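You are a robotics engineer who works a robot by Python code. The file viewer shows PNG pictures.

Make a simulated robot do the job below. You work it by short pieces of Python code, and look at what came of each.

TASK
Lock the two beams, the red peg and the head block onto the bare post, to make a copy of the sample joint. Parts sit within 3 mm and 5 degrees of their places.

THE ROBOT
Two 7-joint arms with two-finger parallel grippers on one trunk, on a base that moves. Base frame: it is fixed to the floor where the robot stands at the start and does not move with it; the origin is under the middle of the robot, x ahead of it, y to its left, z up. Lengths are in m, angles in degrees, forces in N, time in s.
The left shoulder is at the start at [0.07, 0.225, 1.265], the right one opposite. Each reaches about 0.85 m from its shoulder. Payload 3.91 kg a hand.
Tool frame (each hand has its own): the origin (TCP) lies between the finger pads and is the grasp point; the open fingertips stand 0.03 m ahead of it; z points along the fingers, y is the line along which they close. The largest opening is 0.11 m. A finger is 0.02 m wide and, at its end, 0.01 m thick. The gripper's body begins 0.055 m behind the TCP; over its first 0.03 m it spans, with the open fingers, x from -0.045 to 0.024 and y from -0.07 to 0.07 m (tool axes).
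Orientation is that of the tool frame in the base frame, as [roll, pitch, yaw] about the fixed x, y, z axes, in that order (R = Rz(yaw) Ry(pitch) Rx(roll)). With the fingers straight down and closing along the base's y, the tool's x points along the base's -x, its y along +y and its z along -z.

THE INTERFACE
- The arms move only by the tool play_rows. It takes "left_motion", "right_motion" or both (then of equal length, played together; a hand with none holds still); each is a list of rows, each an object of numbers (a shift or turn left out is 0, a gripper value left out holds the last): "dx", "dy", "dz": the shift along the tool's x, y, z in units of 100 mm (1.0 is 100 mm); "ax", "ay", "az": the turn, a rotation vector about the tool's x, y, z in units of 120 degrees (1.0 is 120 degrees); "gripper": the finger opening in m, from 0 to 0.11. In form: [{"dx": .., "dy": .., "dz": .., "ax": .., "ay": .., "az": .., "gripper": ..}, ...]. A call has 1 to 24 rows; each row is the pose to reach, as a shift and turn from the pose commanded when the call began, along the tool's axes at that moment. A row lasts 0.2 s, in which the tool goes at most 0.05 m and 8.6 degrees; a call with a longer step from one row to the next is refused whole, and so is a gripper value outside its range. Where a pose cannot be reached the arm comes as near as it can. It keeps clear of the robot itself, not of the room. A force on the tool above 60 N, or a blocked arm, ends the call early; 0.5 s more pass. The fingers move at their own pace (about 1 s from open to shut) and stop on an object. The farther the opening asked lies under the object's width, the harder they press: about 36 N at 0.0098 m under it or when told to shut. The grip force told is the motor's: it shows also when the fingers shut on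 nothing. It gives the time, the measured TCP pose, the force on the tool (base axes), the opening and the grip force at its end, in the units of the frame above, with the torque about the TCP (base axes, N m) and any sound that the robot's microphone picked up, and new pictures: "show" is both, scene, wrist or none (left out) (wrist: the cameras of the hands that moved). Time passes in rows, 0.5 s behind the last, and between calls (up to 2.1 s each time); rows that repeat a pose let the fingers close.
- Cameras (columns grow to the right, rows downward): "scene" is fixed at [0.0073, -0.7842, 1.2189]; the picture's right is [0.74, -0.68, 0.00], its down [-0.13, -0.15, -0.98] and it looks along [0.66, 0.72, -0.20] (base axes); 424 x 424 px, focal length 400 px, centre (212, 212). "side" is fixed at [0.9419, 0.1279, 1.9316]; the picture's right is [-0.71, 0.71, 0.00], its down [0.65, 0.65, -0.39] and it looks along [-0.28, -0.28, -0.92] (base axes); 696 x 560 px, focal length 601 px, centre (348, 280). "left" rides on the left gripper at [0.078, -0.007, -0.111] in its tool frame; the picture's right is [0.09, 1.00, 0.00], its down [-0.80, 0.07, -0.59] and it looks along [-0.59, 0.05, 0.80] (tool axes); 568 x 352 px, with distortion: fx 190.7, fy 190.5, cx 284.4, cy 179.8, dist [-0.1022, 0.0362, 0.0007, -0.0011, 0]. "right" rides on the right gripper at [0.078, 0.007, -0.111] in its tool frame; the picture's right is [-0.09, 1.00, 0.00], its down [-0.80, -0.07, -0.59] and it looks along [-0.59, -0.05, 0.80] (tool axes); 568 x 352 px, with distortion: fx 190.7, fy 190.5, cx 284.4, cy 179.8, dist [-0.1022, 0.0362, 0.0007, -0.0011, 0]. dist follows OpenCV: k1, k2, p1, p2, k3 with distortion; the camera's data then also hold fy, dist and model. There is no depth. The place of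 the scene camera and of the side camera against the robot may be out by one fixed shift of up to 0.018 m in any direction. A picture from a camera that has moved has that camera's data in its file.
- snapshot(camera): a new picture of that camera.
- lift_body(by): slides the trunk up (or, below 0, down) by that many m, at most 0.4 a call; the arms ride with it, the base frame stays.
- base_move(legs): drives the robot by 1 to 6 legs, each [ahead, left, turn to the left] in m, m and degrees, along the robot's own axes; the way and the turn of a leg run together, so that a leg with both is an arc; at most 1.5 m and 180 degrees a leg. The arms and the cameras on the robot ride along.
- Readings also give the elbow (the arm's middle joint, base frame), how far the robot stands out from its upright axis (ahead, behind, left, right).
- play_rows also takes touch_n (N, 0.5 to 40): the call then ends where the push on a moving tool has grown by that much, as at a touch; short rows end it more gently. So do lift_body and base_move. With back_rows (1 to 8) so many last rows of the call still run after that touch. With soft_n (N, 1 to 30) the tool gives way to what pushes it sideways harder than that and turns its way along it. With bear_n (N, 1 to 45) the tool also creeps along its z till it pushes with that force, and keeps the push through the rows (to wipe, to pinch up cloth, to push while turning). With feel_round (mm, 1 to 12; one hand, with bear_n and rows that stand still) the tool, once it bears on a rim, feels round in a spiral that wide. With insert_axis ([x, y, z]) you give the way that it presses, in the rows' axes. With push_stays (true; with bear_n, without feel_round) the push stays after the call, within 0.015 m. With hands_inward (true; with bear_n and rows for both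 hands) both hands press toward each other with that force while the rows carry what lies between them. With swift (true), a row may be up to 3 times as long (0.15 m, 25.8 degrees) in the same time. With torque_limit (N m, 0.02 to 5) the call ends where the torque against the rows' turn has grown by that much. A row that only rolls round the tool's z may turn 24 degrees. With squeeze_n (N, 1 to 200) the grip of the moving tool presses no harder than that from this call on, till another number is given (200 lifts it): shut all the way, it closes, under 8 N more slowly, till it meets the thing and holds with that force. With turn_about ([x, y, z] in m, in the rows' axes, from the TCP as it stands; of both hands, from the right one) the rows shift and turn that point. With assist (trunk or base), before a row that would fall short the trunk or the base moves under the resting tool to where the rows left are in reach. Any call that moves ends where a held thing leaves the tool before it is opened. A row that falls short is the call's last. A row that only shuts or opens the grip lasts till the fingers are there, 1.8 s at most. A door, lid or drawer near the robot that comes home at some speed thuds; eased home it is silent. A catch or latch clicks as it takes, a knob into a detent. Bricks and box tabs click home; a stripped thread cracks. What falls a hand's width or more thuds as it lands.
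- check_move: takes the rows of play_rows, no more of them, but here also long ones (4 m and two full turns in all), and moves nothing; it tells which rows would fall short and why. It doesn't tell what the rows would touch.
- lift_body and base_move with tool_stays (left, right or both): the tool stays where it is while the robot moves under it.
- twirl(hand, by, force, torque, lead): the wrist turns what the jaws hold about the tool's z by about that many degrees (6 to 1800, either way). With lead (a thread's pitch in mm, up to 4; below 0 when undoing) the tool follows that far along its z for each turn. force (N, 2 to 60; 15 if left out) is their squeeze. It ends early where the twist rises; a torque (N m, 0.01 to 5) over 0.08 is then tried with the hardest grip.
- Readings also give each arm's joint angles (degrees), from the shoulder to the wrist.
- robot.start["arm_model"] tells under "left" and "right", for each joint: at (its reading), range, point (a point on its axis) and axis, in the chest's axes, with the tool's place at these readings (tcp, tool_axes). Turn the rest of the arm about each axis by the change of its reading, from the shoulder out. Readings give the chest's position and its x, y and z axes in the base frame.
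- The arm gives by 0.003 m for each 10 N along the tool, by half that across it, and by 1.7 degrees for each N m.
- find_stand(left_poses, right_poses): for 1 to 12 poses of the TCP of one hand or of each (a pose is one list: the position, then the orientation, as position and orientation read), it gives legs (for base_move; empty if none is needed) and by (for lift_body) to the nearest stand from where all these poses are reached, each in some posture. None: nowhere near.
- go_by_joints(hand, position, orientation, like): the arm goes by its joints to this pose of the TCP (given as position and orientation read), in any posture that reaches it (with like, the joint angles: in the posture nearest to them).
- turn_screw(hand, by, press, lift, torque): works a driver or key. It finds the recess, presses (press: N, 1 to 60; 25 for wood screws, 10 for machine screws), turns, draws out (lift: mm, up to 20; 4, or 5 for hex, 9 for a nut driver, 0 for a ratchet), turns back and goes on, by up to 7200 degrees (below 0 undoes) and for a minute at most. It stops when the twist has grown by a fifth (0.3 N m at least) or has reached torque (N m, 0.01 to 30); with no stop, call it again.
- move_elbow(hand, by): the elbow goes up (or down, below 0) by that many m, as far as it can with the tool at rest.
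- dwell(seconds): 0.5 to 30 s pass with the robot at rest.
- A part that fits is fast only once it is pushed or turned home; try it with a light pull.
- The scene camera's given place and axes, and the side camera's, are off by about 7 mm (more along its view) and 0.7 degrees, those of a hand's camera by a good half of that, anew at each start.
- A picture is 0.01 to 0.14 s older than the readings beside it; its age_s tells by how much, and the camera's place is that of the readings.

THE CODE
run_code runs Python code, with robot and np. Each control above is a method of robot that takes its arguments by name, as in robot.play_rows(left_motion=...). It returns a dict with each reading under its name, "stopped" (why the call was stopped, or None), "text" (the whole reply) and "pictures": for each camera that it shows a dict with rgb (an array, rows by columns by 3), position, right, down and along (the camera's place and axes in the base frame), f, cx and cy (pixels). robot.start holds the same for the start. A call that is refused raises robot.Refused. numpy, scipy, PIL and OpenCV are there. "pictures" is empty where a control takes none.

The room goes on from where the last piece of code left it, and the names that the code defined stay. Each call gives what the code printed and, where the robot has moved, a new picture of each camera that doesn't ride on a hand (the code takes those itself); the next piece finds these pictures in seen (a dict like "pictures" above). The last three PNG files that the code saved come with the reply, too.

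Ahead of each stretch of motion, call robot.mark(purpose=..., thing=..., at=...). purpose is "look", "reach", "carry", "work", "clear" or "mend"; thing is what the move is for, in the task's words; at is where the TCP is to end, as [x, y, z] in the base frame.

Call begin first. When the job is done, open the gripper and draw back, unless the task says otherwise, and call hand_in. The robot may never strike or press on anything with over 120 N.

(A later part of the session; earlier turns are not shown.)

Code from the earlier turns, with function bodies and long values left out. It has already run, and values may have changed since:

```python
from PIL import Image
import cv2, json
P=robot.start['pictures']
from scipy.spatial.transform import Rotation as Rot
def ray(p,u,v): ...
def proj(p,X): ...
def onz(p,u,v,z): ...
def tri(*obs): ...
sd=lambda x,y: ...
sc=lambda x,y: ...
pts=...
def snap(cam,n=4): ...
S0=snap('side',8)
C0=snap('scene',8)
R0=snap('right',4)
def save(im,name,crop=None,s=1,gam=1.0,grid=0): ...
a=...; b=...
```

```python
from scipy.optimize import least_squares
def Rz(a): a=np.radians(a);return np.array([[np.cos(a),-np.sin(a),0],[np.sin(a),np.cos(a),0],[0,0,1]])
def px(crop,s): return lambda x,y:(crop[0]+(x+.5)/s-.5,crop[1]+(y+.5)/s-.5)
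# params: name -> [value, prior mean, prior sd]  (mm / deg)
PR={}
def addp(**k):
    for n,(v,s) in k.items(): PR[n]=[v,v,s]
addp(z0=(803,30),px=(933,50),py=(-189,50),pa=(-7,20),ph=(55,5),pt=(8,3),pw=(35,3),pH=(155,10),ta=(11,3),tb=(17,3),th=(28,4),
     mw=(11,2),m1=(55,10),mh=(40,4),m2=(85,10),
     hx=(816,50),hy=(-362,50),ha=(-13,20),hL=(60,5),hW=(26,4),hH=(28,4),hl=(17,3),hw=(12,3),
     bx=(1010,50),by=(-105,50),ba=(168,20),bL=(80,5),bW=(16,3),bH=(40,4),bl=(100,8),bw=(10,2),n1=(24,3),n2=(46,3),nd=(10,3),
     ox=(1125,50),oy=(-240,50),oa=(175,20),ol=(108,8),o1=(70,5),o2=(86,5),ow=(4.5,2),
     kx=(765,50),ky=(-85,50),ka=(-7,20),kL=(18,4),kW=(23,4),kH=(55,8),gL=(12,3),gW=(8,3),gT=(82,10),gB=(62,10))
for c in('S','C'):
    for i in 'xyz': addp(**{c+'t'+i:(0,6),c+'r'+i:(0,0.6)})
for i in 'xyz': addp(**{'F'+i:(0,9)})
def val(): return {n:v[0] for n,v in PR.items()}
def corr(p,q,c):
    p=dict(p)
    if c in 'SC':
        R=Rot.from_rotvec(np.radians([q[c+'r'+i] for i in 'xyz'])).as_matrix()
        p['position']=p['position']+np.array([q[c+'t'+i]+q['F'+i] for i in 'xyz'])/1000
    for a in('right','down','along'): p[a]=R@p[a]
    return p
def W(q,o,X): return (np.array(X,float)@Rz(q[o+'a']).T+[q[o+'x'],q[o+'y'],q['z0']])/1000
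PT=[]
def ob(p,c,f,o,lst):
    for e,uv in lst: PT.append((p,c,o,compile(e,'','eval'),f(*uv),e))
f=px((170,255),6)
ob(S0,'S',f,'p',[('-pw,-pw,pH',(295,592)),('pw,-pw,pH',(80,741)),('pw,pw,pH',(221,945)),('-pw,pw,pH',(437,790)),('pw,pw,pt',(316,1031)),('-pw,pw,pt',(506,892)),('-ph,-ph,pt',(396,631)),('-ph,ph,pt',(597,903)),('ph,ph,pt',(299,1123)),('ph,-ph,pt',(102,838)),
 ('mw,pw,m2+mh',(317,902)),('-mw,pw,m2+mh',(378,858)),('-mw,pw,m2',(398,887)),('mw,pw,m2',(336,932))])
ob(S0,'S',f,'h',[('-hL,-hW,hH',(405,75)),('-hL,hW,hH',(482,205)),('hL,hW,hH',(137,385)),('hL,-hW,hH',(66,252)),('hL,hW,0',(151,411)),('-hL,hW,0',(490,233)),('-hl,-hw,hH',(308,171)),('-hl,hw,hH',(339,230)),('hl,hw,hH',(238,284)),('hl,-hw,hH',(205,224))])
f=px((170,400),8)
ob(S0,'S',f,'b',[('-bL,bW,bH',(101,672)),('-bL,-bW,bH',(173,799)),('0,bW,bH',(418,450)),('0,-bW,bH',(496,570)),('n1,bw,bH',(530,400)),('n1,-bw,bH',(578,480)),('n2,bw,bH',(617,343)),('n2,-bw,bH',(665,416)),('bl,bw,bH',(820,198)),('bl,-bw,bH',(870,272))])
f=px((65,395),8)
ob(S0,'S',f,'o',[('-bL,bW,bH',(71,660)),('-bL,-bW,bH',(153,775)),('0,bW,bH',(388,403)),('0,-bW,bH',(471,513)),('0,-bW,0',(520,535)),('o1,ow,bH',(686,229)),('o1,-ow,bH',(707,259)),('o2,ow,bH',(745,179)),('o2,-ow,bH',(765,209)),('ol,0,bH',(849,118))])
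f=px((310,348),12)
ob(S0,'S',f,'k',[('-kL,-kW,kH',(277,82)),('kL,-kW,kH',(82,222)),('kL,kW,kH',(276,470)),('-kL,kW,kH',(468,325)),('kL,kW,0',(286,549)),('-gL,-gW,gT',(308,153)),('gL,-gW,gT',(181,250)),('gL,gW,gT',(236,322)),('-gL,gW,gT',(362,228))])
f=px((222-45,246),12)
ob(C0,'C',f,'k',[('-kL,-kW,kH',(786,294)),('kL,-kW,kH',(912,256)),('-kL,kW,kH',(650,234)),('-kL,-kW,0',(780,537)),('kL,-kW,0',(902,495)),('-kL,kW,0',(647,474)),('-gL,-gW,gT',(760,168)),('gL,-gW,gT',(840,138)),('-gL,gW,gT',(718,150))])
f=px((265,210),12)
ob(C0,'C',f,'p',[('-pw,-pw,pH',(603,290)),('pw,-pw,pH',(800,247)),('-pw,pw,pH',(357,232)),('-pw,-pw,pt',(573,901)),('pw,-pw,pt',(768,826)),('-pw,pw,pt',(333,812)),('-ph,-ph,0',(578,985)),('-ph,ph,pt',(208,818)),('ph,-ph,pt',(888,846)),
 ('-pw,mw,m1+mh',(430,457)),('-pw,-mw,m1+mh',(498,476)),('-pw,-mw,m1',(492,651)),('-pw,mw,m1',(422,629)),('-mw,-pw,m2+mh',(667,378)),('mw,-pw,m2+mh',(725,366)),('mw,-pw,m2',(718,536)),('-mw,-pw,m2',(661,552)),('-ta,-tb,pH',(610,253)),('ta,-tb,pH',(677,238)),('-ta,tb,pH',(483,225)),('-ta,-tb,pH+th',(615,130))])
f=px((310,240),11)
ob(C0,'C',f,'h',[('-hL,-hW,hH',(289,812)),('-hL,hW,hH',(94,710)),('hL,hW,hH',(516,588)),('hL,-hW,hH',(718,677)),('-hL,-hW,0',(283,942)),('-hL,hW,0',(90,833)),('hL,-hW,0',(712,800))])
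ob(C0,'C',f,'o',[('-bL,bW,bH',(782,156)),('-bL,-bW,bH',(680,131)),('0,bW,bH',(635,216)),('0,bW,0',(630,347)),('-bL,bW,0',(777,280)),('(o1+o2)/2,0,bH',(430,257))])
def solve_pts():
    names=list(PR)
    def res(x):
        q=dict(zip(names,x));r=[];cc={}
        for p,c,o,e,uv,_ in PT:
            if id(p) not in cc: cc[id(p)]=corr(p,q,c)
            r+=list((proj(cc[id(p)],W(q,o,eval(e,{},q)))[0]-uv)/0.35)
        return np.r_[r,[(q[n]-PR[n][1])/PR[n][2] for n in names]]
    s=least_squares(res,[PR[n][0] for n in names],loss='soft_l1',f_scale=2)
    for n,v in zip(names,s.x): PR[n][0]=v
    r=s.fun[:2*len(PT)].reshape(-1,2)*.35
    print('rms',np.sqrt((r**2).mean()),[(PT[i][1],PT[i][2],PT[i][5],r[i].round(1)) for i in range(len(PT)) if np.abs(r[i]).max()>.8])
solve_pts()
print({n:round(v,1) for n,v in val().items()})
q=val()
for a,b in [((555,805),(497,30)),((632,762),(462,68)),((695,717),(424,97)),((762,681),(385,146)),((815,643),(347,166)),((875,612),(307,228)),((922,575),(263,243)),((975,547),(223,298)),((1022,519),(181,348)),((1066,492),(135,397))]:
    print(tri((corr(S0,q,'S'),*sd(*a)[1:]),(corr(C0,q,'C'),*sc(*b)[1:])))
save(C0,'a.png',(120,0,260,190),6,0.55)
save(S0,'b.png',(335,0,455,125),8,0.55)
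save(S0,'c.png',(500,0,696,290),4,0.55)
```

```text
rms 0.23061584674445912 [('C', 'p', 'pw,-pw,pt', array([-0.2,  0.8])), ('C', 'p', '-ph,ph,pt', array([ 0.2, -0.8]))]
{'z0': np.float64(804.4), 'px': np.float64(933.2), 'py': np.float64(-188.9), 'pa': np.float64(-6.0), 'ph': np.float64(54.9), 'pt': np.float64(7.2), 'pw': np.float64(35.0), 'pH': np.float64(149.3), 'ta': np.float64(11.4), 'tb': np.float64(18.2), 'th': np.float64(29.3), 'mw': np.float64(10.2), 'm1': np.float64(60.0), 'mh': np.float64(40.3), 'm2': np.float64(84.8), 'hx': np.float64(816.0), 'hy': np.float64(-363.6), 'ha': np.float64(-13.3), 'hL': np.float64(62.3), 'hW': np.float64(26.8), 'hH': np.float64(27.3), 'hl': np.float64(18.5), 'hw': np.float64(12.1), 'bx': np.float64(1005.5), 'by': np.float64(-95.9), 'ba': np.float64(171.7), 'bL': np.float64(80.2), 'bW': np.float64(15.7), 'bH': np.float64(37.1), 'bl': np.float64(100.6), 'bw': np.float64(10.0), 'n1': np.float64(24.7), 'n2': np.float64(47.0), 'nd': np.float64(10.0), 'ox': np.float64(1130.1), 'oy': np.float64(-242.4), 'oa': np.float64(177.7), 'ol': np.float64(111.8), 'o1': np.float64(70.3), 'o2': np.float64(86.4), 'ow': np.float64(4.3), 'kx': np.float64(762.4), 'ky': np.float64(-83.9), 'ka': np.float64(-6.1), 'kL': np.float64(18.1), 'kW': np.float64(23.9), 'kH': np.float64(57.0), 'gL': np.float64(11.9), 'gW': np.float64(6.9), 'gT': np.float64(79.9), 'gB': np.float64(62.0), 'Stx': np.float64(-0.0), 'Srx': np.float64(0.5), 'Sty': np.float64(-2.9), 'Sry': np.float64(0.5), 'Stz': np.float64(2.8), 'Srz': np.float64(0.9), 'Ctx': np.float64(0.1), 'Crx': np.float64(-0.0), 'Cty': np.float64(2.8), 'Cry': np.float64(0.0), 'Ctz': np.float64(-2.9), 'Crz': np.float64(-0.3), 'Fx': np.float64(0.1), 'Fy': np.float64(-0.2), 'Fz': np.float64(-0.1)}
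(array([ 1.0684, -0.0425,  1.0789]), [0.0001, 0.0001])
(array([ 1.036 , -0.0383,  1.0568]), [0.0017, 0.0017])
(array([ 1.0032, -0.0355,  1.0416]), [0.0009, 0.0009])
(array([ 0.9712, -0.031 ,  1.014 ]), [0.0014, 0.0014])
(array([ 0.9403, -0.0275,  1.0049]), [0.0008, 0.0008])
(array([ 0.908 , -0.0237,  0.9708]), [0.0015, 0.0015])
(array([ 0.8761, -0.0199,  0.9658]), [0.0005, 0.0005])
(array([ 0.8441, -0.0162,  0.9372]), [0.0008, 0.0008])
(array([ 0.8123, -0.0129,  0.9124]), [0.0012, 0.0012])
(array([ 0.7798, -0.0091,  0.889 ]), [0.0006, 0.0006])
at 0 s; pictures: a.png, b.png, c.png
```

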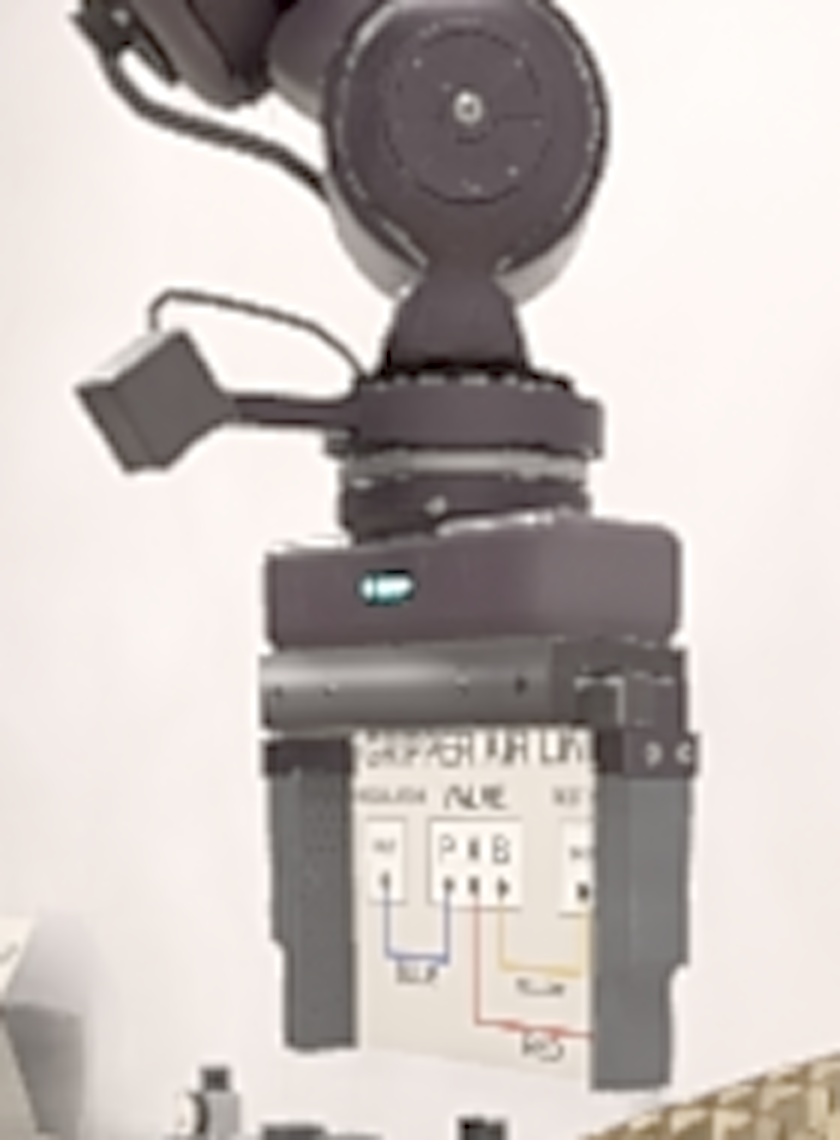

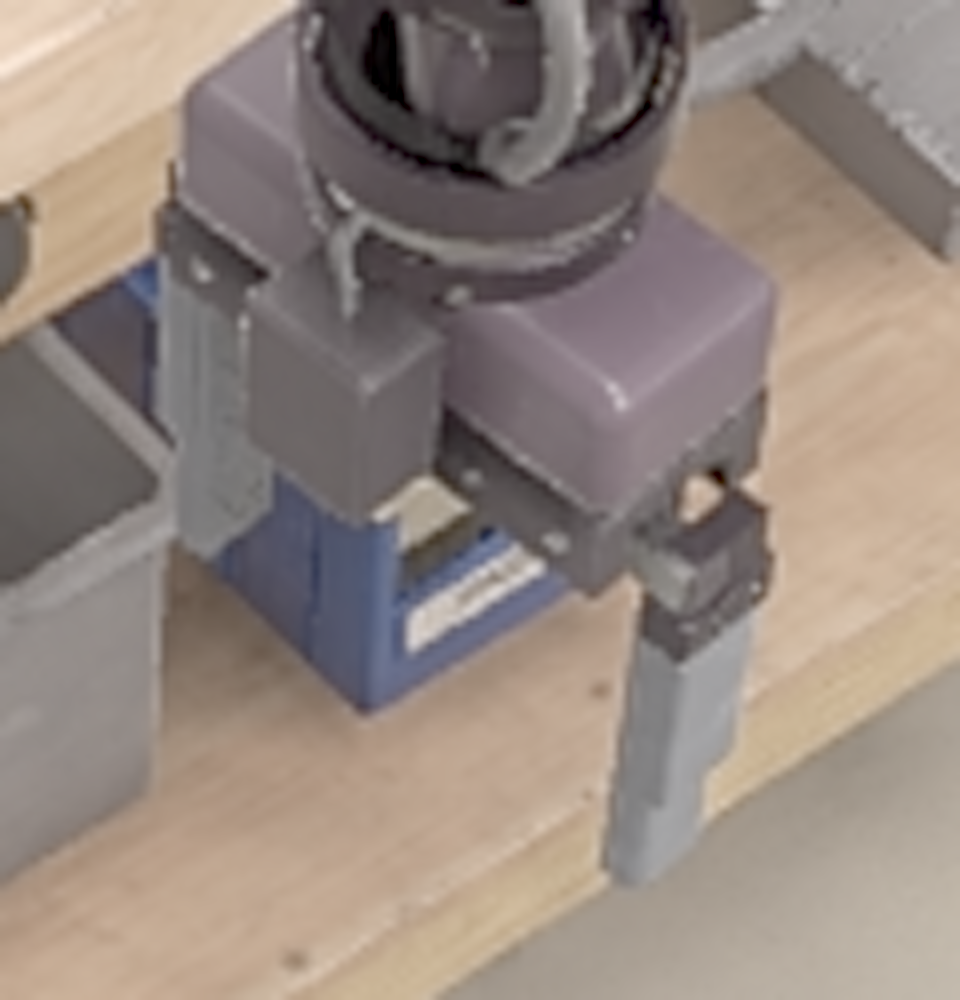

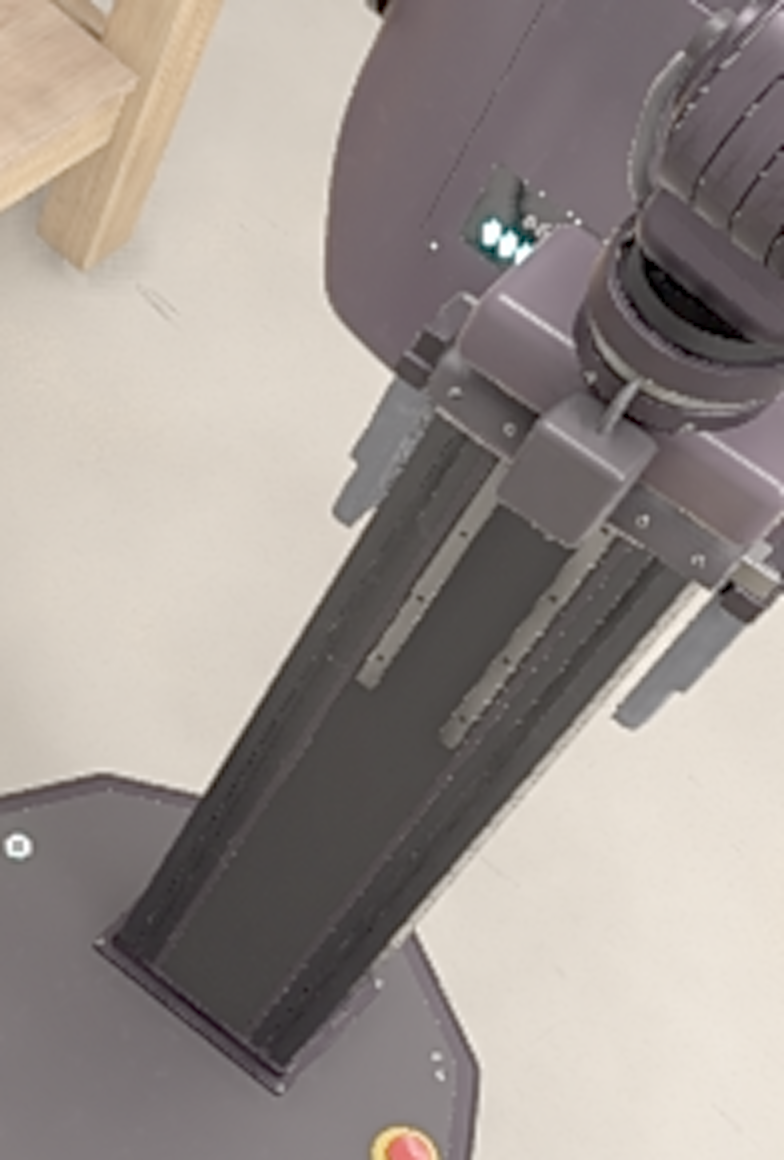

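```python
def pose_of(r,h='right'): return np.array(r[h+'_position'],float),Rot.from_euler('xyz',r[h+'_orientation'],degrees=True).as_matrix()
pR,RR=pose_of(robot.start);pL,RL=pose_of(robot.start,'left')
def W(q,o,X):
    if o is None: return np.array(X,float)
    return (np.array(X,float)@Rz(q[o+'a']).T+[q[o+'x'],q[o+'y'],q['z0']])/1000
tR=lambda *x:str(tuple(map(float,pR+RR@np.array(x))));tL=lambda *x:str(tuple(map(float,pL+RL@np.array(x))))
ob(C0,'C',px((120,0),6),None,[(tR(0,-.06,.03),(630,1088)),(tR(0,.06,.03),(321,1048))])
ob(S0,'S',px((335,0),8),None,[(tR(-.01,.065,.03),(635,889)),(tR(-.01,.055,.03),(603,862)),(tR(-.01,-.055,.03),(203,564))])
ob(S0,'S',px((500,0),4),None,[(tL(-.01,-.055,.03),(350,527)),(tL(-.01,.065,.03),(632,732))])
solve_pts()
def val(): return {n:float(v[0]) for n,v in PR.items()}
q=val();print({n:round(v,1) for n,v in q.items()})
Sc,Cc=corr(S0,q,'S'),corr(C0,q,'C')
def onplane(p,uv,o,n):
    a,d=ray(p,*uv);return a+d*((o-a)@n)/(d@n)
f=px((335,0),8)
for uv in [(620,400),(185,100),(600,515),(590,597)]:
    X=onplane(Sc,f(*uv),pR+RR@[-.024,0,0],RR[:,0]);print(uv,RR.T@(X-pR))
for uv in [(250,305),(370,385),(360,525),(245,440)]:
    X=onplane(Sc,f(*uv),pR+RR@[-.045,0,0],RR[:,0]);print('motor',uv,RR.T@(X-pR))
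for uv in [(231,645),(944,625),(300,495),(862,470)]:
    X=onplane(R0,(uv[0]/2,uv[1]/2),pR+RR@[.022,0,0],RR[:,0]);print('hand cam',uv,RR.T@(X-pR))
f=px((120,0),6)
for uv in [(78,385),(130,472),(180,328),(160,292),(232,400)]:
    X=onplane(Cc,f(*uv),pR+RR@[0,.007,0],RR[:,1]);print('cam housing',uv,RR.T@(X-pR))
RACK=np.array([tri((Sc,*sd(*a)[1:]),(Cc,*sc(*b)[1:]))[0] for a,b in [((555,805),(497,30)),((632,762),(462,68)),((695,717),(424,97)),((762,681),(385,146)),((815,643),(347,166)),((875,612),(307,228)),((922,575),(263,243)),((975,547),(223,298)),((1022,519),(181,348)),((1066,492),(135,397))]])
def L(q,o,X): return (np.array(X)*1000-[q[o+'x'],q[o+'y'],q['z0']])@Rz(q[o+'a'])
print(L(q,'b',RACK).round(1));print('post in b',L(q,'b',W(q,'p',[[35,35,149],[-35,35,149]])))
f=px((0,330),7);g=px((360,180),9)
for n,a,b in [('brown end -y',(435,158),(505,497)),('brown end +y',(510,255),(408,472)),('head +y -x',(62,577),(435,157)),('plate',(513,618),(352,697)),('plinth',(583,680),(285,718)),('orange tip',(100,730),(425,317))]:
    X,e=tri((Sc,*f(*a)),(Cc,*g(*b)));print(n,X,e,L(q,'p',X).round(),L(q,'o',X).round())
```

```text
rms 0.25621198360643627 [('C', 'p', '-ph,ph,pt', array([ 0.2, -0.9])), ('S', None, '(0.42504762491815595, -0.3568, 1.1382825924089424)', array([ 0.8, -0.9]))]
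{'z0': 798.4, 'px': 934.8, 'py': -185.3, 'pa': -6.7, 'ph': 54.6, 'pt': 7.3, 'pw': 34.8, 'pH': 148.3, 'ta': 11.3, 'tb': 18.1, 'th': 29.2, 'mw': 10.2, 'm1': 59.7, 'mh': 40.1, 'm2': 84.3, 'hx': 816.3, 'hy': -357.8, 'ha': -14.0, 'hL': 61.9, 'hW': 26.6, 'hH': 27.1, 'hl': 18.4, 'hw': 12.1, 'bx': 1007.7, 'by': -93.8, 'ba': 171.0, 'bL': 79.6, 'bW': 15.6, 'bH': 36.9, 'bl': 99.9, 'bw': 10.0, 'n1': 24.5, 'n2': 46.7, 'nd': 10.0, 'ox': 1129.9, 'oy': -240.9, 'oa': 177.1, 'ol': 111.1, 'o1': 69.9, 'o2': 85.8, 'ow': 4.2, 'kx': 766.4, 'ky': -78.9, 'ka': -6.9, 'kL': 18.0, 'kW': 23.7, 'kH': 56.6, 'gL': 11.8, 'gW': 6.9, 'gT': 79.4, 'gB': 62.0, 'Stx': 2.3, 'Srx': 0.3, 'Sty': -6.2, 'Sry': 0.4, 'Stz': -2.1, 'Srz': 0.2, 'Ctx': -1.4, 'Crx': -0.0, 'Cty': 12.0, 'Cry': 0.0, 'Ctz': -1.6, 'Crz': -0.9, 'Fx': 2.0, 'Fy': 7.3, 'Fz': -9.3}
(620, 400) [-0.024   0.0547 -0.1056]
(185, 100) [-0.024  -0.0523 -0.0995]
(600, 515) [-0.024   0.0539 -0.0771]
(590, 597) [-0.024   0.0542 -0.0564]
motor (250, 305) [-0.045  -0.0146 -0.0923]
motor (370, 385) [-0.045   0.0151 -0.095 ]
motor (360, 525) [-0.045   0.0153 -0.0606]
motor (245, 440) [-0.045  -0.0144 -0.0595]
hand cam (231, 645) [ 0.022  -0.0457 -0.0949]
hand cam (944, 625) [ 0.022   0.0503 -0.0953]
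hand cam (300, 495) [ 0.022  -0.05   -0.0705]
hand cam (862, 470) [ 0.022   0.0545 -0.0719]
cam housing (78, 385) [ 0.1045  0.007  -0.1259]
cam housing (130, 472) [ 0.0918  0.007  -0.1089]
cam housing (180, 328) [ 0.0773  0.007  -0.141 ]
cam housing (160, 292) [ 0.0823  0.007  -0.1479]
cam housing (232, 400) [ 0.0634  0.007  -0.1272]
[[-54.  -61.9 272.9]
 [-21.6 -61.4 251. ]
 [ 11.  -59.5 235.8]
 [ 43.2 -59.3 208.4]
 [ 74.  -58.2 199.4]
 [106.3 -57.3 165.4]
 [138.2 -56.5 160.5]
 [170.2 -55.5 132. ]
 [201.9 -54.1 107.4]
 [234.4 -53.1  84. ]]
post in b [[ 24.15    65.3534 149.    ]
 [ 94.0939  68.1556 149.    ]]
brown end -y [ 1.081  -0.4     0.9458] [0.0007, 0.0007] [ 170. -196.  147.] [ 41. 161. 147.]
brown end +y [ 1.083  -0.3698  0.9464] [0.0016, 0.0016] [ 169. -166.  148.] [ 40. 131. 148.]
head +y -x [ 1.1778 -0.3355  1.026 ] [0.0, 0.0] [ 259. -121.  228.] [-53.  92. 228.]
plate [ 1.1481 -0.3368  0.8558] [0.0004, 0.0004] [ 229. -126.   57.] [-23.  95.  57.]
plinth [ 1.1468 -0.317   0.8443] [0.0006, 0.0006] [ 226. -106.   46.] [-21.  75.  46.]
orange tip [ 1.2041 -0.3285  0.9703] [0.0011, 0.0011] [ 284. -111.  172.] [-79.  84. 172.]
at 0 s; pictures: none, as the robot has not moved
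```

```python
def Rdown(yaw): return Rot.from_euler('xyz',[180,0,yaw],degrees=True).as_matrix()
AM=robot.start['arm_model']['right']
def fk(j):
    R=np.eye(3);t=np.zeros(3);pts=[]
    for i in range(7):
        p=np.array(AM['point'][i]);Ri=Rot.from_rotvec(np.array(AM['axis'][i])*np.radians(j[i]-AM['at'][i])).as_matrix()
        pts.append(R@p+t);t=t+R@(p-Ri@p);R=R@Ri
    return R@AM['tcp']+t,R@np.array(AM['tool_axes']).T,np.array(pts)
rg=np.array(AM['range'])
def ik(p,R,j0):
    def res(j):
        a,B,_=fk(j);u=(j-rg.mean(1))/(rg[:,1]-rg[:,0])*2
        return np.r_[(a-p)*1000,Rot.from_matrix(B@R.T).as_rotvec()*300,u**4*1.0,(j-j0)*.003]
    s=least_squares(res,np.clip(j0,rg[:,0]+.1,rg[:,1]-.1),bounds=(rg[:,0],rg[:,1]),max_nfev=80);return s.x,np.abs(s.fun[:6]).max()
def keys(q):
    pa=q['pa']
    return [('b over',W(q,'b',[-45,3,250]),q['ba']),('b pick',W(q,'b',[-45,3,37]),q['ba']),('b up',W(q,'b',[-45,10,240]),q['ba']),('b mid',W(q,'p',[-60,0,240]),262),('b pre',W(q,'p',[-195,0,98]),pa+360),('b in',W(q,'p',[-80,0,98]),pa+360),('up',W(q,'p',[-80,0,240]),pa+360),
    ('o over',W(q,'o',[-45,0,200]),q['oa']+180),('o pick',W(q,'o',[-45,0,37]),q['oa']+180),('o up',W(q,'o',[-25,0,230]),q['oa']+180),('o pre',W(q,'p',[0,-205,123]),pa+270),('o in',W(q,'p',[0,-80,123]),pa+270),
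    ('k pick',W(q,'k',[0,5,92]),pa+270),('k in',W(q,'p',[0,48,156]),pa+270),('h pick',W(q,'h',[0,0,35]),q['ha']+360),('h in',W(q,'p',[0,0,183]),pa+270)]
def evalstand(bx,by,bh,dz):
    j=np.array(AM['at']);c=np.array([bx,by,1.2639+dz])
    for n,p,y in keys(q):
        j,e=ik(Rz(bh).T@(p-c),Rdown(y-bh),j);print(f'{n:8}',j.round(),round(e,1),(Rz(bh)@fk(j)[2][3]+c).round(2))
print(robot.find_stand(right_poses=[list(map(float,p))+[180,0,float((y+180)%360-180)] for n,p,y in keys(q) if n not in('b up','up','b mid','o up')]))
for st in [(0.45,-0.03,25,0),(0.48,0,15,-.05)]:
    print(st);evalstand(*st)
```

```text
{'stopped': None, 'text': 'legs: [[0.675, 0.075, 0.0]]\nby: 0.1', 'legs': [[0.675, 0.075, 0.0]], 'by': 0.1, 'pictures': {}}
(0.45, -0.03, 25, 0)
b over   [-51. 137.  38.  93. -67.  27. 166.] 0.0 [ 0.86 -0.3   1.4 ]
b pick   [-66. 142.  20.  92. -32.  17. 172.] 34.0 [ 0.89 -0.27  1.35]
b up     [-51. 136.  38.  93. -66.  26. 166.] 0.0 [ 0.86 -0.31  1.39]
b mid    [-10. 122.   6. 137. -62.  17.  89.] 0.0 [ 0.75 -0.41  1.42]
b pre    [-66. 115.  27. 144. -55. -24.   7.] 8.0 [ 0.84 -0.39  1.3 ]
b in     [-47. 121.  12. 131. -47.  -7.  -4.] 0.0 [ 0.83 -0.38  1.36]
up       [ -7. 122.   5. 141. -63.  17.   0.] 0.0 [ 0.75 -0.42  1.42]
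o over   [-62. 143.  15.  59. -47.  46. -37.] 0.0 [ 0.88 -0.27  1.36]
o pick   [-66. 146.  -3.  74. -11.  31. -11.] 47.2 [ 0.89 -0.26  1.35]
o up     [-55. 140.  18.  66. -55.  42. -40.] 0.0 [ 0.87 -0.29  1.38]
o pre    [  8. 117. -51. 114. -43.  10.  45.] 0.0 [ 0.72 -0.46  1.39]
o in     [-20. 112. -11. 119. -52.   3.  64.] 0.0 [ 0.77 -0.44  1.36]
k pick   [-66. 147.  33. 137. -45. -14. 120.] 0.8 [ 0.89 -0.24  1.35]
k in     [-46. 129.  23. 118. -52.  10.  86.] 0.0 [ 0.84 -0.35  1.39]
h pick   [-18. 115. -50. 122. -19.  -7. -32.] 0.0 [ 0.76 -0.44  1.37]
h in     [-30. 122.  11. 122. -56.  12.  79.] 0.0 [ 0.8  -0.39  1.4 ]
(0.48, 0, 15, -0.05)
b over   [-50. 145.  47.  91. -72.  32. 163.] 0.0 [ 0.84 -0.3   1.37]
b pick   [-66. 147.  31.  94. -41.  17. 172.] 16.9 [ 0.88 -0.29  1.3 ]
b up     [-50. 144.  46.  92. -71.  30. 163.] 0.0 [ 0.84 -0.31  1.36]
b mid    [-13. 127.  21. 137. -65.  27.  87.] 0.0 [ 0.72 -0.41  1.39]
b pre    [-66. 119.  41. 144. -65. -11.   6.] 29.9 [ 0.81 -0.41  1.26]
b in     [-44. 125.  21. 135. -54.  -0.  -4.] 0.0 [ 0.79 -0.4   1.33]
up       [-10. 126.  21. 141. -65.  28.  -2.] 0.0 [ 0.71 -0.42  1.39]
o over   [-66. 147.  38.  52. -70.  39. -55.] 3.7 [ 0.88 -0.28  1.31]
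o pick   [-66. 147.  13.  72. -27.  33. -25.] 35.1 [ 0.87 -0.29  1.3 ]
o up     [-58. 147.  31.  60. -68.  42. -51.] 0.0 [ 0.86 -0.29  1.34]
o pre    [-66.  79.  61. 109. -84.  -6.  30.] 18.4 [ 0.65 -0.5   1.19]
o in     [-26. 118.   5. 122. -58.  10.  64.] 0.0 [ 0.75 -0.43  1.33]
k pick   [-65. 146.  48. 143. -57.  -7. 120.] 0.0 [ 0.87 -0.29  1.31]
k in     [-45. 133.  34. 120. -59.  16.  85.] 0.0 [ 0.81 -0.36  1.35]
h pick   [ -1. 116. -49. 127. -36.  -4. -38.] 0.0 [ 0.69 -0.46  1.33]
h in     [ 129.   65. -130.  121.  -79.   12.   74.] 0.0 [ 0.78 -0.42  1.29]
at 0 s; pictures: scene, side
```

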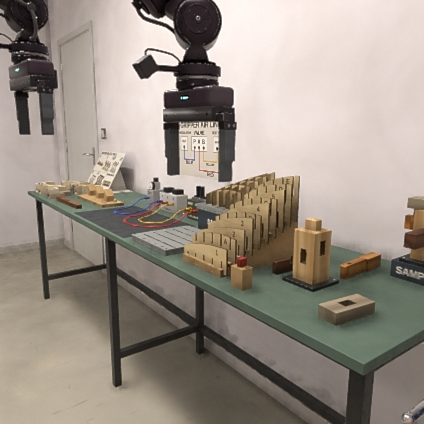

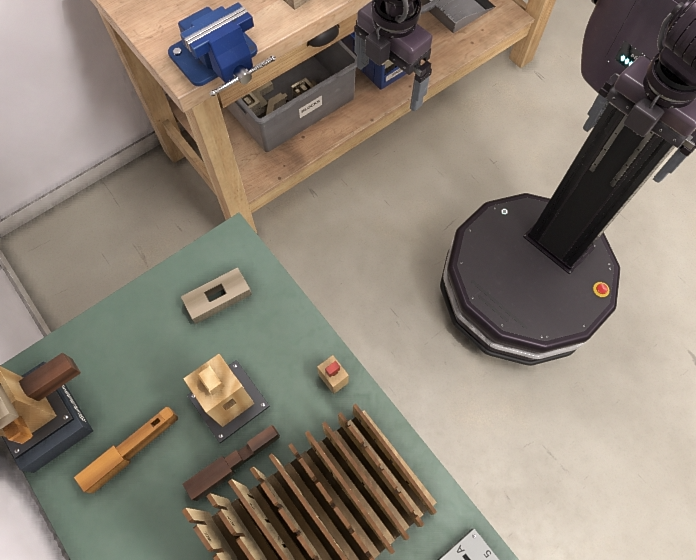

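```python
AX=np.array(AM['axis']);AX/=np.linalg.norm(AX,axis=1)[:,None];PO=np.array(AM['point']);AT=np.array(AM['at']);TA=Rot.from_matrix(np.array(AM['tool_axes']).T).as_matrix()
KX=[np.array([[0,-a[2],a[1]],[a[2],0,-a[0]],[-a[1],a[0],0]]) for a in AX]
def fkb(J):
    n=len(J);R=np.tile(np.eye(3),(n,1,1));t=np.zeros((n,3));ps=[];ax=[]
    for i in range(7):
        a=np.radians(J[:,i]-AT[i])[:,None,None];Ri=np.eye(3)+np.sin(a)*KX[i]+(1-np.cos(a))*(KX[i]@KX[i])
        ps.append(R@PO[i]+t);ax.append(R@AX[i]);t=t+np.einsum('nij,nj->ni',R,PO[i]-Ri@PO[i]);R=R@Ri
    return R@np.array(AM['tcp'])+t,R@TA,np.stack(ps,1),np.stack(ax,1)
def ikb(p,R,J,it=40,ns=0.):
    for k in range(it):
        a,B,ps,ax=fkb(J);e=np.c_[(p-a)/.3,Rot.from_matrix(R@B.transpose(0,2,1)).as_rotvec()]
        Jc=np.concatenate([np.cross(ax,a[:,None]-ps)/.3,ax],2).transpose(0,2,1)
        g=np.zeros_like(J)
        if ns and k<it-6:
            lo,hi=np.exp(-(J-rg[:,0])/8),np.exp(-(rg[:,1]-J)/8);g=(lo-hi)/(lo+hi).sum(1,keepdims=True)*ns
        d=g+np.einsum('nji,nj->ni',Jc,np.linalg.solve(Jc@Jc.transpose(0,2,1)+1e-3*np.eye(6),(e-np.einsum('nij,nj->ni',Jc,g))[...,None])[...,0])
        d/=np.maximum(1,np.abs(d).max(1,keepdims=True)/.5);J=np.clip(J+np.degrees(d),rg[:,0],rg[:,1])
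    return J,np.linalg.norm(e,axis=1),ps
import itertools,time
t0=time.time();K=keys(q)
seeds=np.array([[-13,130,20,110,-60,30],[40,100,-70,100,-30,20],[80,80,-100,90,-20,20],[30,60,-30,90,0,60],[60,60,-70,90,-50,40],[110,100,-130,90,-20,0]])
out=[]
for bx,by,bh,dz in itertools.product([.44,.5,.56],[-.06,.02,.1],[0,20,40],[-.2,-.12,-.05,.02]):
    c=np.array([bx,by,1.2639+dz])
    p=np.repeat([Rz(bh).T@(k[1]-c) for k in K],len(seeds),0);R=np.repeat([Rdown(k[2]-bh) for k in K],len(seeds),0)
    J=np.array([[*s,np.clip(320-(k[2]-bh),-160,160)] for k in K for s in seeds],float)
    J,e,_=ikb(p,R,J,50,.15);m=np.minimum(J-rg[:,0],rg[:,1]-J).min(1);m[e>2e-3]=-e[e>2e-3]*300
    m=m.reshape(len(K),-1);b=m.argmax(1);mm=m.max(1)
    out.append((mm.min(),(bx,by,bh,dz),K[mm.argmin()][0],J.reshape(len(K),-1,7)[range(len(K)),b]))
out.sort(key=lambda x:-x[0]);print(time.time()-t0)
for o in out[:25]: print(round(o[0],1),o[1],o[2])
for o in out[:2]:
    for k,j in zip(K,o[3]): print(k[0],j.round())
```

```text
3.0794267654418945
7.1 (0.44, -0.06, 20, 0.02) b pre
1.1 (0.44, 0.1, 40, 0.02) k pick
1.0 (0.56, -0.06, 0, 0.02) b over
0.1 (0.5, -0.06, 20, 0.02) up
-5.8 (0.56, 0.02, 0, 0.02) b pre
-7.0 (0.5, -0.06, 0, 0.02) o over
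-10.8 (0.56, 0.1, 0, 0.02) b pre
-12.4 (0.5, 0.1, 20, 0.02) b pre
-20.5 (0.44, -0.06, 20, -0.05) b pre
-22.5 (0.44, 0.02, 40, 0.02) b pre
-22.6 (0.5, 0.02, 0, 0.02) o pick
-22.6 (0.5, 0.1, 0, -0.05) b pre
-26.6 (0.44, -0.06, 40, 0.02) b pre
-29.5 (0.5, 0.02, 20, 0.02) b pre
-32.7 (0.5, -0.06, 0, -0.05) o over
-44.0 (0.5, 0.02, 0, -0.05) o over
-48.5 (0.44, 0.02, 20, -0.05) b pre
-49.1 (0.5, 0.1, 40, 0.02) k pick
-49.8 (0.56, -0.06, 0, -0.05) b pre
-51.3 (0.44, 0.02, 0, -0.05) o pick
-56.4 (0.44, -0.06, 0, 0.02) o pick
-59.2 (0.44, 0.1, 20, -0.05) o pick
-71.6 (0.44, 0.02, 20, 0.02) o pick
-71.8 (0.44, 0.02, 0, 0.02) o pick
-74.0 (0.44, -0.06, 20, -0.12) b pre
b over [ 114.   34. -125.   80.  -73.   23.  162.]
b pick [  78.   31. -108.   60.  -64.    2.  151.]
b up [ 112.   36. -124.   81.  -72.   21.  162.]
b mid [-37. 128.  31. 129. -62.  15.  93.]
b pre [  75.   61. -108.  137.  -73.  -28.   10.]
b in [  93.   61. -121.  121.  -65.  -12.   -7.]
up [-36. 127.  31. 133. -62.  14.   4.]
o over [  96.   25. -136.   28.  -72.   40.  -60.]
o pick [  53.   20.    6.   20.  -26.  -74. -151.]
o up [ 105.   33. -133.   45.  -73.   33.  -55.]
o pre [-18. 110. -19. 110. -49.   6.  49.]
o in [-49. 125.  14. 114. -45.   6.  72.]
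k pick [  92.   35. -122.  125.  -63.  -16.  113.]
k in [ 107.   49. -125.  107.  -66.    4.   82.]
h pick [ 54.  94. -99. 117. -48. -17. -39.]
h in [-50. 132.  29. 115. -54.  12.  83.]
b over [  4. 119. -28. 102. -61.  24. 149.]
b pick [ 64.  85. -99.  84. -55.   1. 138.]
b up [  4. 119. -30. 102. -59.  23. 149.]
b mid [ 56. 139. -75. 133. -67.  12.  48.]
b pre [  51.  134. -119.  141.  -29.  -19.  -55.]
b in [  56.  124. -104.  126.  -45.   -8.  -46.]
up [ 60. 142. -77. 137. -69.  11. -43.]
o over [-43. 120. -22.  58. -31.  50. -43.]
o pick [  65.   61. -127.   22.  -45.   45.  -63.]
o up [-29. 118. -24.  63. -47.  45. -54.]
o pre [-16. 120. -89.  92.  17.  27.  55.]
o in [ 40. 123. -92. 108. -40.  11.  37.]
k pick [  76.  118. -124.  143.  -53.  -30.   59.]
k in [ 40. 117. -73. 120. -55.   4.  55.]
h pick [-13. 109. -95.  99.  18.   9. -35.]
h in [ 43. 125. -76. 120. -55.  10.  47.]
at 0 s; pictures: none, as the robot has not moved
```

```python
t0=time.time()
ST=np.array(list(itertools.product([.42,.46,.5,.54,.58,.62],[-.14,-.1,-.06,-.02,.04,.1,.16],[-10,0,10,20,30,40],[.02,.05,.08,.11,.14])))
Cs=np.c_[ST[:,:2],1.2639+ST[:,3]];Rb=np.array([Rz(a) for a in ST[:,2]])
J=np.tile(AT,(len(ST),1));a0=fkb(J)[0];pp=np.einsum('nij,nj->ni',Rb,a0)+Cs;yy=180+ST[:,2]
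M=[];JJ=[]
for n,p,y in K:
    for s in (.34,.67,1):
        pi=pp+(p-pp)*s;yi=yy+(y-yy)*s
        J,e,_=ikb(np.einsum('nji,nj->ni',Rb,pi-Cs),Rot.from_euler('xyz',np.c_[0*yi+180,0*yi,yi-ST[:,2]],degrees=True).as_matrix(),J,14 if s<1 else 24,.15)
    pp,yy=pi,yi
    m=np.minimum(J-rg[:,0],rg[:,1]-J).min(1);m[e>2e-3]=-e[e>2e-3]*300;M.append(m);JJ.append(J)
M=np.array(M);JJ=np.array(JJ);o=np.argsort(-M.min(0));print(time.time()-t0)
for i in o[:30]: print(ST[i],M[:,i].min().round(1),K[M[:,i].argmin()][0])
for i in o[:2]:
    for k,j in zip(K,JJ[:,i]): print(k[0],j.round())
```

```text
3.284411668777466
[ 0.54  0.16 40.    0.14] 9.7 up
[ 0.54  0.16 30.    0.14] 7.8 up
[ 0.58  0.16 40.    0.14] 7.2 up
[ 0.5   0.1  40.    0.14] 6.2 up
[ 0.62  0.16 40.    0.14] 5.9 up
[ 0.54  0.16 40.    0.11] 5.8 b mid
[ 0.54  0.16 30.    0.11] 4.5 up
[ 0.58  0.16 30.    0.14] 4.2 up
[ 0.5   0.1  40.    0.11] 2.8 up
[ 0.54  0.1  40.    0.14] 2.0 up
[ 0.54  0.16 30.    0.08] 1.8 up
[ 0.58  0.16 40.    0.11] 1.7 o pre
[ 0.62  0.16 30.    0.14] 1.7 up
[ 0.5   0.04 40.    0.14] 1.2 up
[ 0.46  0.1  40.    0.08] -1.0 o over
[ 0.62  0.16 40.    0.08] -6.1 up
[ 0.58  0.1  40.    0.14] -10.7 up
[ 0.54  0.16 40.    0.08] -15.4 b mid
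[ 0.58  0.16 40.    0.08] -16.4 b mid
[ 0.54  0.16 30.    0.05] -17.2 up
[ 0.54  0.1  40.    0.11] -18.7 up
[ 0.62  0.16 30.    0.11] -23.0 up
[ 0.5   0.04 40.    0.11] -26.7 up
[ 0.58  0.1  30.    0.14] -27.2 up
[ 0.62  0.16 40.    0.05] -28.4 up
[ 0.62  0.1  40.    0.14] -28.8 up
[ 0.46  0.04 40.    0.05] -37.1 b pick
[ 0.54  0.04 40.    0.14] -38.2 up
[ 0.46  0.1  40.    0.05] -40.2 o over
[ 0.54  0.1  40.    0.05] -40.2 up
b over [ 31. 116. -73. 115. -47.   6. 144.]
b pick [ 19.  83. -81.  84. -28.  -2. 139.]
b up [ 36. 115. -78. 113. -47.   5. 142.]
b mid [  16.  133. -103.  132.   -7.   -1.   39.]
b pre [ -13.   90. -104.  118.   30.  -25.  -57.]
b in [ -8. 100. -91. 113.  10. -13. -46.]
up [-13. 130. -94. 134.  16.  -3. -47.]
o over [-13. 100. -44.  67. -38.  29. -59.]
o pick [  33.   65. -103.   29.  -26.   36.  -57.]
o up [ 18. 105. -68.  75. -45.  25. -63.]
o pre [ -18.   94. -103.   75.   32.   17.   56.]
o in [ -9. 105. -92. 100.  11.   5.  47.]
k pick [-10.  89. -91. 125.  13. -36.  39.]
k in [  2. 112. -81. 119. -10.  -6.  51.]
h pick [ -23.   78. -101.   72.   34.    5.  -30.]
h in [ -2. 119. -86. 118.  -2.   0.  49.]
b over [  1. 107. -35. 111. -54.   5. 146.]
b pick [ 11.  70. -52.  79. -47. -12. 124.]
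b up [  9. 103. -42. 110. -56.   2. 143.]
b mid [  9. 129. -81. 134. -16.  -3.  45.]
b pre [ -8.  95. -94. 122.  14. -26. -60.]
b in [  1. 100. -83. 115.  -8. -15. -50.]
up [  6. 130. -83. 136. -12.  -5. -48.]
o over [ 27.  76. -36.  51. -76.  -5. -90.]
o pick [  49.   52. -122.   22.  -28.   39.  -55.]
o up [  80.   87. -104.   66.  -68.    9.  -76.]
o pre [   8.  101. -100.   82.    1.   20.   35.]
o in [  5. 105. -84. 102. -12.   4.  38.]
k pick [  2.  88. -88. 126.  -4. -38.  39.]
k in [ 16. 104. -74. 118. -32. -10.  47.]
h pick [-13.  86. -93.  79.  16.   7. -44.]
h in [ 12. 113. -76. 118. -25.  -3.  44.]
at 0 s; pictures: none, as the robot has not moved
```

```python
ST=np.array(list(itertools.product([.46,.5,.54,.58],[.08,.12,.16,.2,.24],[30,40,50,60],[.04,.07,.1,.13,.16])))
Cs=np.c_[ST[:,:2],1.2639+ST[:,3]];Rb=np.array([Rz(a) for a in ST[:,2]])
J=np.tile(AT,(len(ST),1));a0=fkb(J)[0];pp=np.einsum('nij,nj->ni',Rb,a0)+Cs;yy=180+ST[:,2]
M=[];JJ=[]
for n,p,y in K:
    for s in (.34,.67,1):
        pi=pp+(p-pp)*s;yi=yy+(y-yy)*s
        J,e,_=ikb(np.einsum('nji,nj->ni',Rb,pi-Cs),Rot.from_euler('xyz',np.c_[0*yi+180,0*yi,yi-ST[:,2]],degrees=True).as_matrix(),J,14 if s<1 else 24,.15)
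    pp,yy=pi,yi
    m=np.minimum(J-rg[:,0]-[0,0,0,15,0,0,0],rg[:,1]-J).min(1);m[e>2e-3]=-e[e>2e-3]*300;M.append(m);JJ.append(J)
M=np.array(M);JJ=np.array(JJ);o=np.argsort(-M.min(0))
for i in o[:16]: print(ST[i],M[:,i].min().round(1),K[M[:,i].argmin()][0],JJ[8,i].round())
def row(p0,R0_,p,R,g=None):
    d=R0_.T@(np.array(p)-p0)/.1;a=np.degrees(Rot.from_matrix(R0_.T@R).as_rotvec())/120
    r=dict(zip(('dx','dy','dz','ax','ay','az'),map(float,np.r_[d,a])))
    if g is not None: r['gripper']=float(g)
    return r
def chk(st):
    rows=[row(pR,RR,Rz(st[2]).T@(p-[st[0],st[1],st[3]]),Rdown(y-st[2])) for n,p,y in K]
    try: print(st,robot.check_move(right_motion=rows)['text'])
    except robot.Refused as e: print(st,e);print(robot.check_move(right_motion=rows[:13])['text'])
chk((.54,.16,40,.12));chk(tuple(ST[o[0]]))
```

```text
[ 0.58  0.16 50.    0.16] 15.1 up [ -2.  73. -84.  41.  -5.  32. -41.]
[ 0.54  0.16 50.    0.13] 13.4 up [  5.  74. -86.  36. -11.  38. -45.]
[ 0.58  0.2  40.    0.13] 12.5 up [ 17.  74. -83.  39. -28.  31. -64.]
[ 0.58  0.2  50.    0.13] 11.7 b over [ -8.  76. -84.  39.   3.  37. -37.]
[ 0.58  0.12 60.    0.16] 11.7 b pick [-16.  73. -89.  44.  16.  28. -20.]
[ 0.58  0.16 50.    0.13] 11.7 up [ -4.  81. -83.  51.  -4.  30. -40.]
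[ 0.58  0.2  40.    0.16] 11.4 o pick [ 21.  66. -97.  28. -18.  37. -55.]
[ 0.54  0.12 60.    0.16] 11.2 b pick [-15.  67. -81.  29.   7.  39. -26.]
[ 0.58  0.16 60.    0.16] 11.1 b pick [-25.  66. -79.  30.  17.  36. -21.]
[ 0.5   0.12 60.    0.1 ] 10.8 b over [-13.  77. -84.  35.   9.  42. -22.]
[ 0.54  0.12 50.    0.16] 10.6 up [ 11.  70. -88.  35. -15.  34. -46.]
[ 0.54  0.12 60.    0.13] 10.6 b over [-15.  76. -87.  41.  14.  34. -20.]
[ 0.54  0.08 60.    0.16] 10.2 up [ -8.  74. -84.  42.   3.  32. -27.]
[ 0.5   0.12 50.    0.13] 9.8 o pick [  21.   68. -100.   27.  -15.   42.  -43.]
[ 0.58  0.16 40.    0.16] 9.7 up [ 20.  69. -84.  39. -28.  26. -63.]
[ 0.5   0.08 60.    0.13] 9.2 up [ -4.  75. -85.  37.  -1.  38. -29.]
(0.54, 0.16, 40, 0.12) every row is in reach
(np.float64(0.58), np.float64(0.16), np.float64(50.0), np.float64(0.16)) every row is in reach
at 0 s; pictures: scene, side
```

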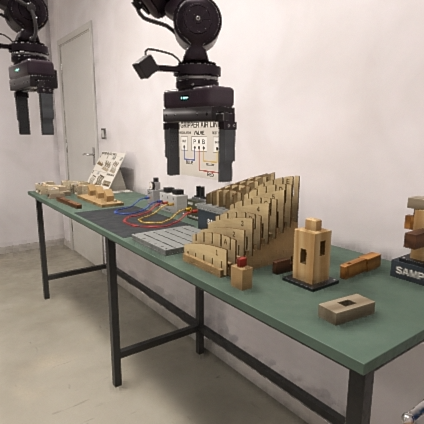

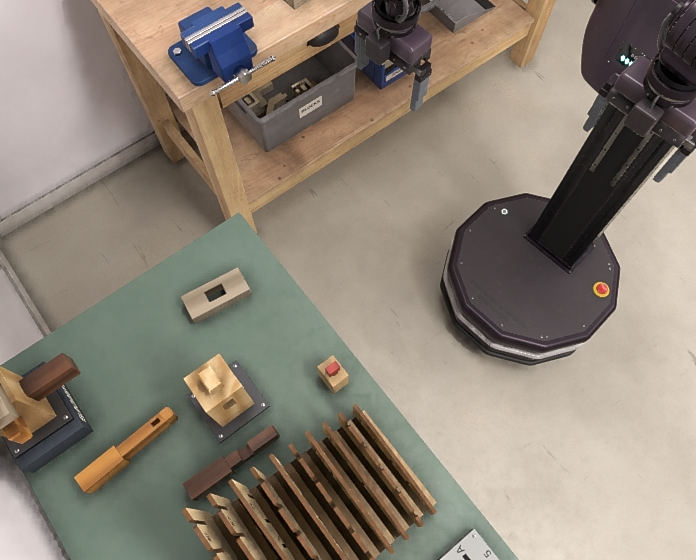

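```python
chk((.56,.17,42,.13))
robot.mark(purpose='reach',thing='brown beam',at=[float(v) for v in W(q,'b',[-45,0,37])])
r=robot.lift_body(by=0.13);print(r['stopped'])
r=robot.base_move(legs=[[0.597,-0.043,42]]);print(r['text'])
R1=snap('right',8);L1=snap('left',4)
save(R1,'a.png',None,2);save(L1,'b.png',None,2)
print({k:v for k,v in R1.items() if k!='rgb'})
```

```text
(0.56, 0.17, 42, 0.13) every row is in reach
None
time: 6.7
left_position: [0.7518, 0.4134, 1.3639]
left_orientation: [179.9, 0.0, -137.7]
left_ft_force: [0.1, 0.9, 0.9]
left_ft_torque: [0.0, -0.03, -0.03]
left_grip_width: 0.1098
left_grasp_force: 0.1
left_joint angles: [142.1, 27.6, -91.7, 122.9, -82.0, 50.7, -171.6]
left_elbow: [0.5048, 0.5878, 1.6115]
right_position: [1.0695, 0.2252, 1.299]
right_orientation: [179.9, -0.1, -137.9]
right_ft_force: [0.2, -0.8, 0.2]
right_ft_torque: [0.02, 0.02, 0.02]
right_grip_width: 0.11
right_grasp_force: 0.1
right_joint angles: [-13.4, 136.8, 24.5, 116.9, -69.4, 41.4, 140.8]
right_elbow: [0.9507, -0.0463, 1.6078]
trunk travel left (down, up): [-0.89, 0.05]
robot x, y, heading: [0.5584, 0.1687, 42.3]
stands out: [0.465, 0.265, 0.404, 0.507]
chest position: [0.5643, 0.1731, 1.3947]
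chest axes: [[0.7403, 0.6723, -0.0021], [-0.6723, 0.7403, 0.0011], [0.0023, 0.0006, 1.0]]
{'position': array([1.0067, 0.1781, 1.4114]), 'right': array([-0.6044,  0.7967,  0.0005]), 'down': array([0.6414, 0.4861, 0.5935]), 'along': array([ 0.4726,  0.359 , -0.8048]), 'f': 190.7, 'cx': 284.4, 'cy': 179.8, 'fy': 190.5, 'dist': array([-0.1022,  0.0362,  0.0007, -0.0011,  0.    ]), 'model': 'radial', 'age_s': 0.041, 'sd': np.float64(6.05799314745322)}
at 7 s; pictures: scene, side, a.png, b.png
```

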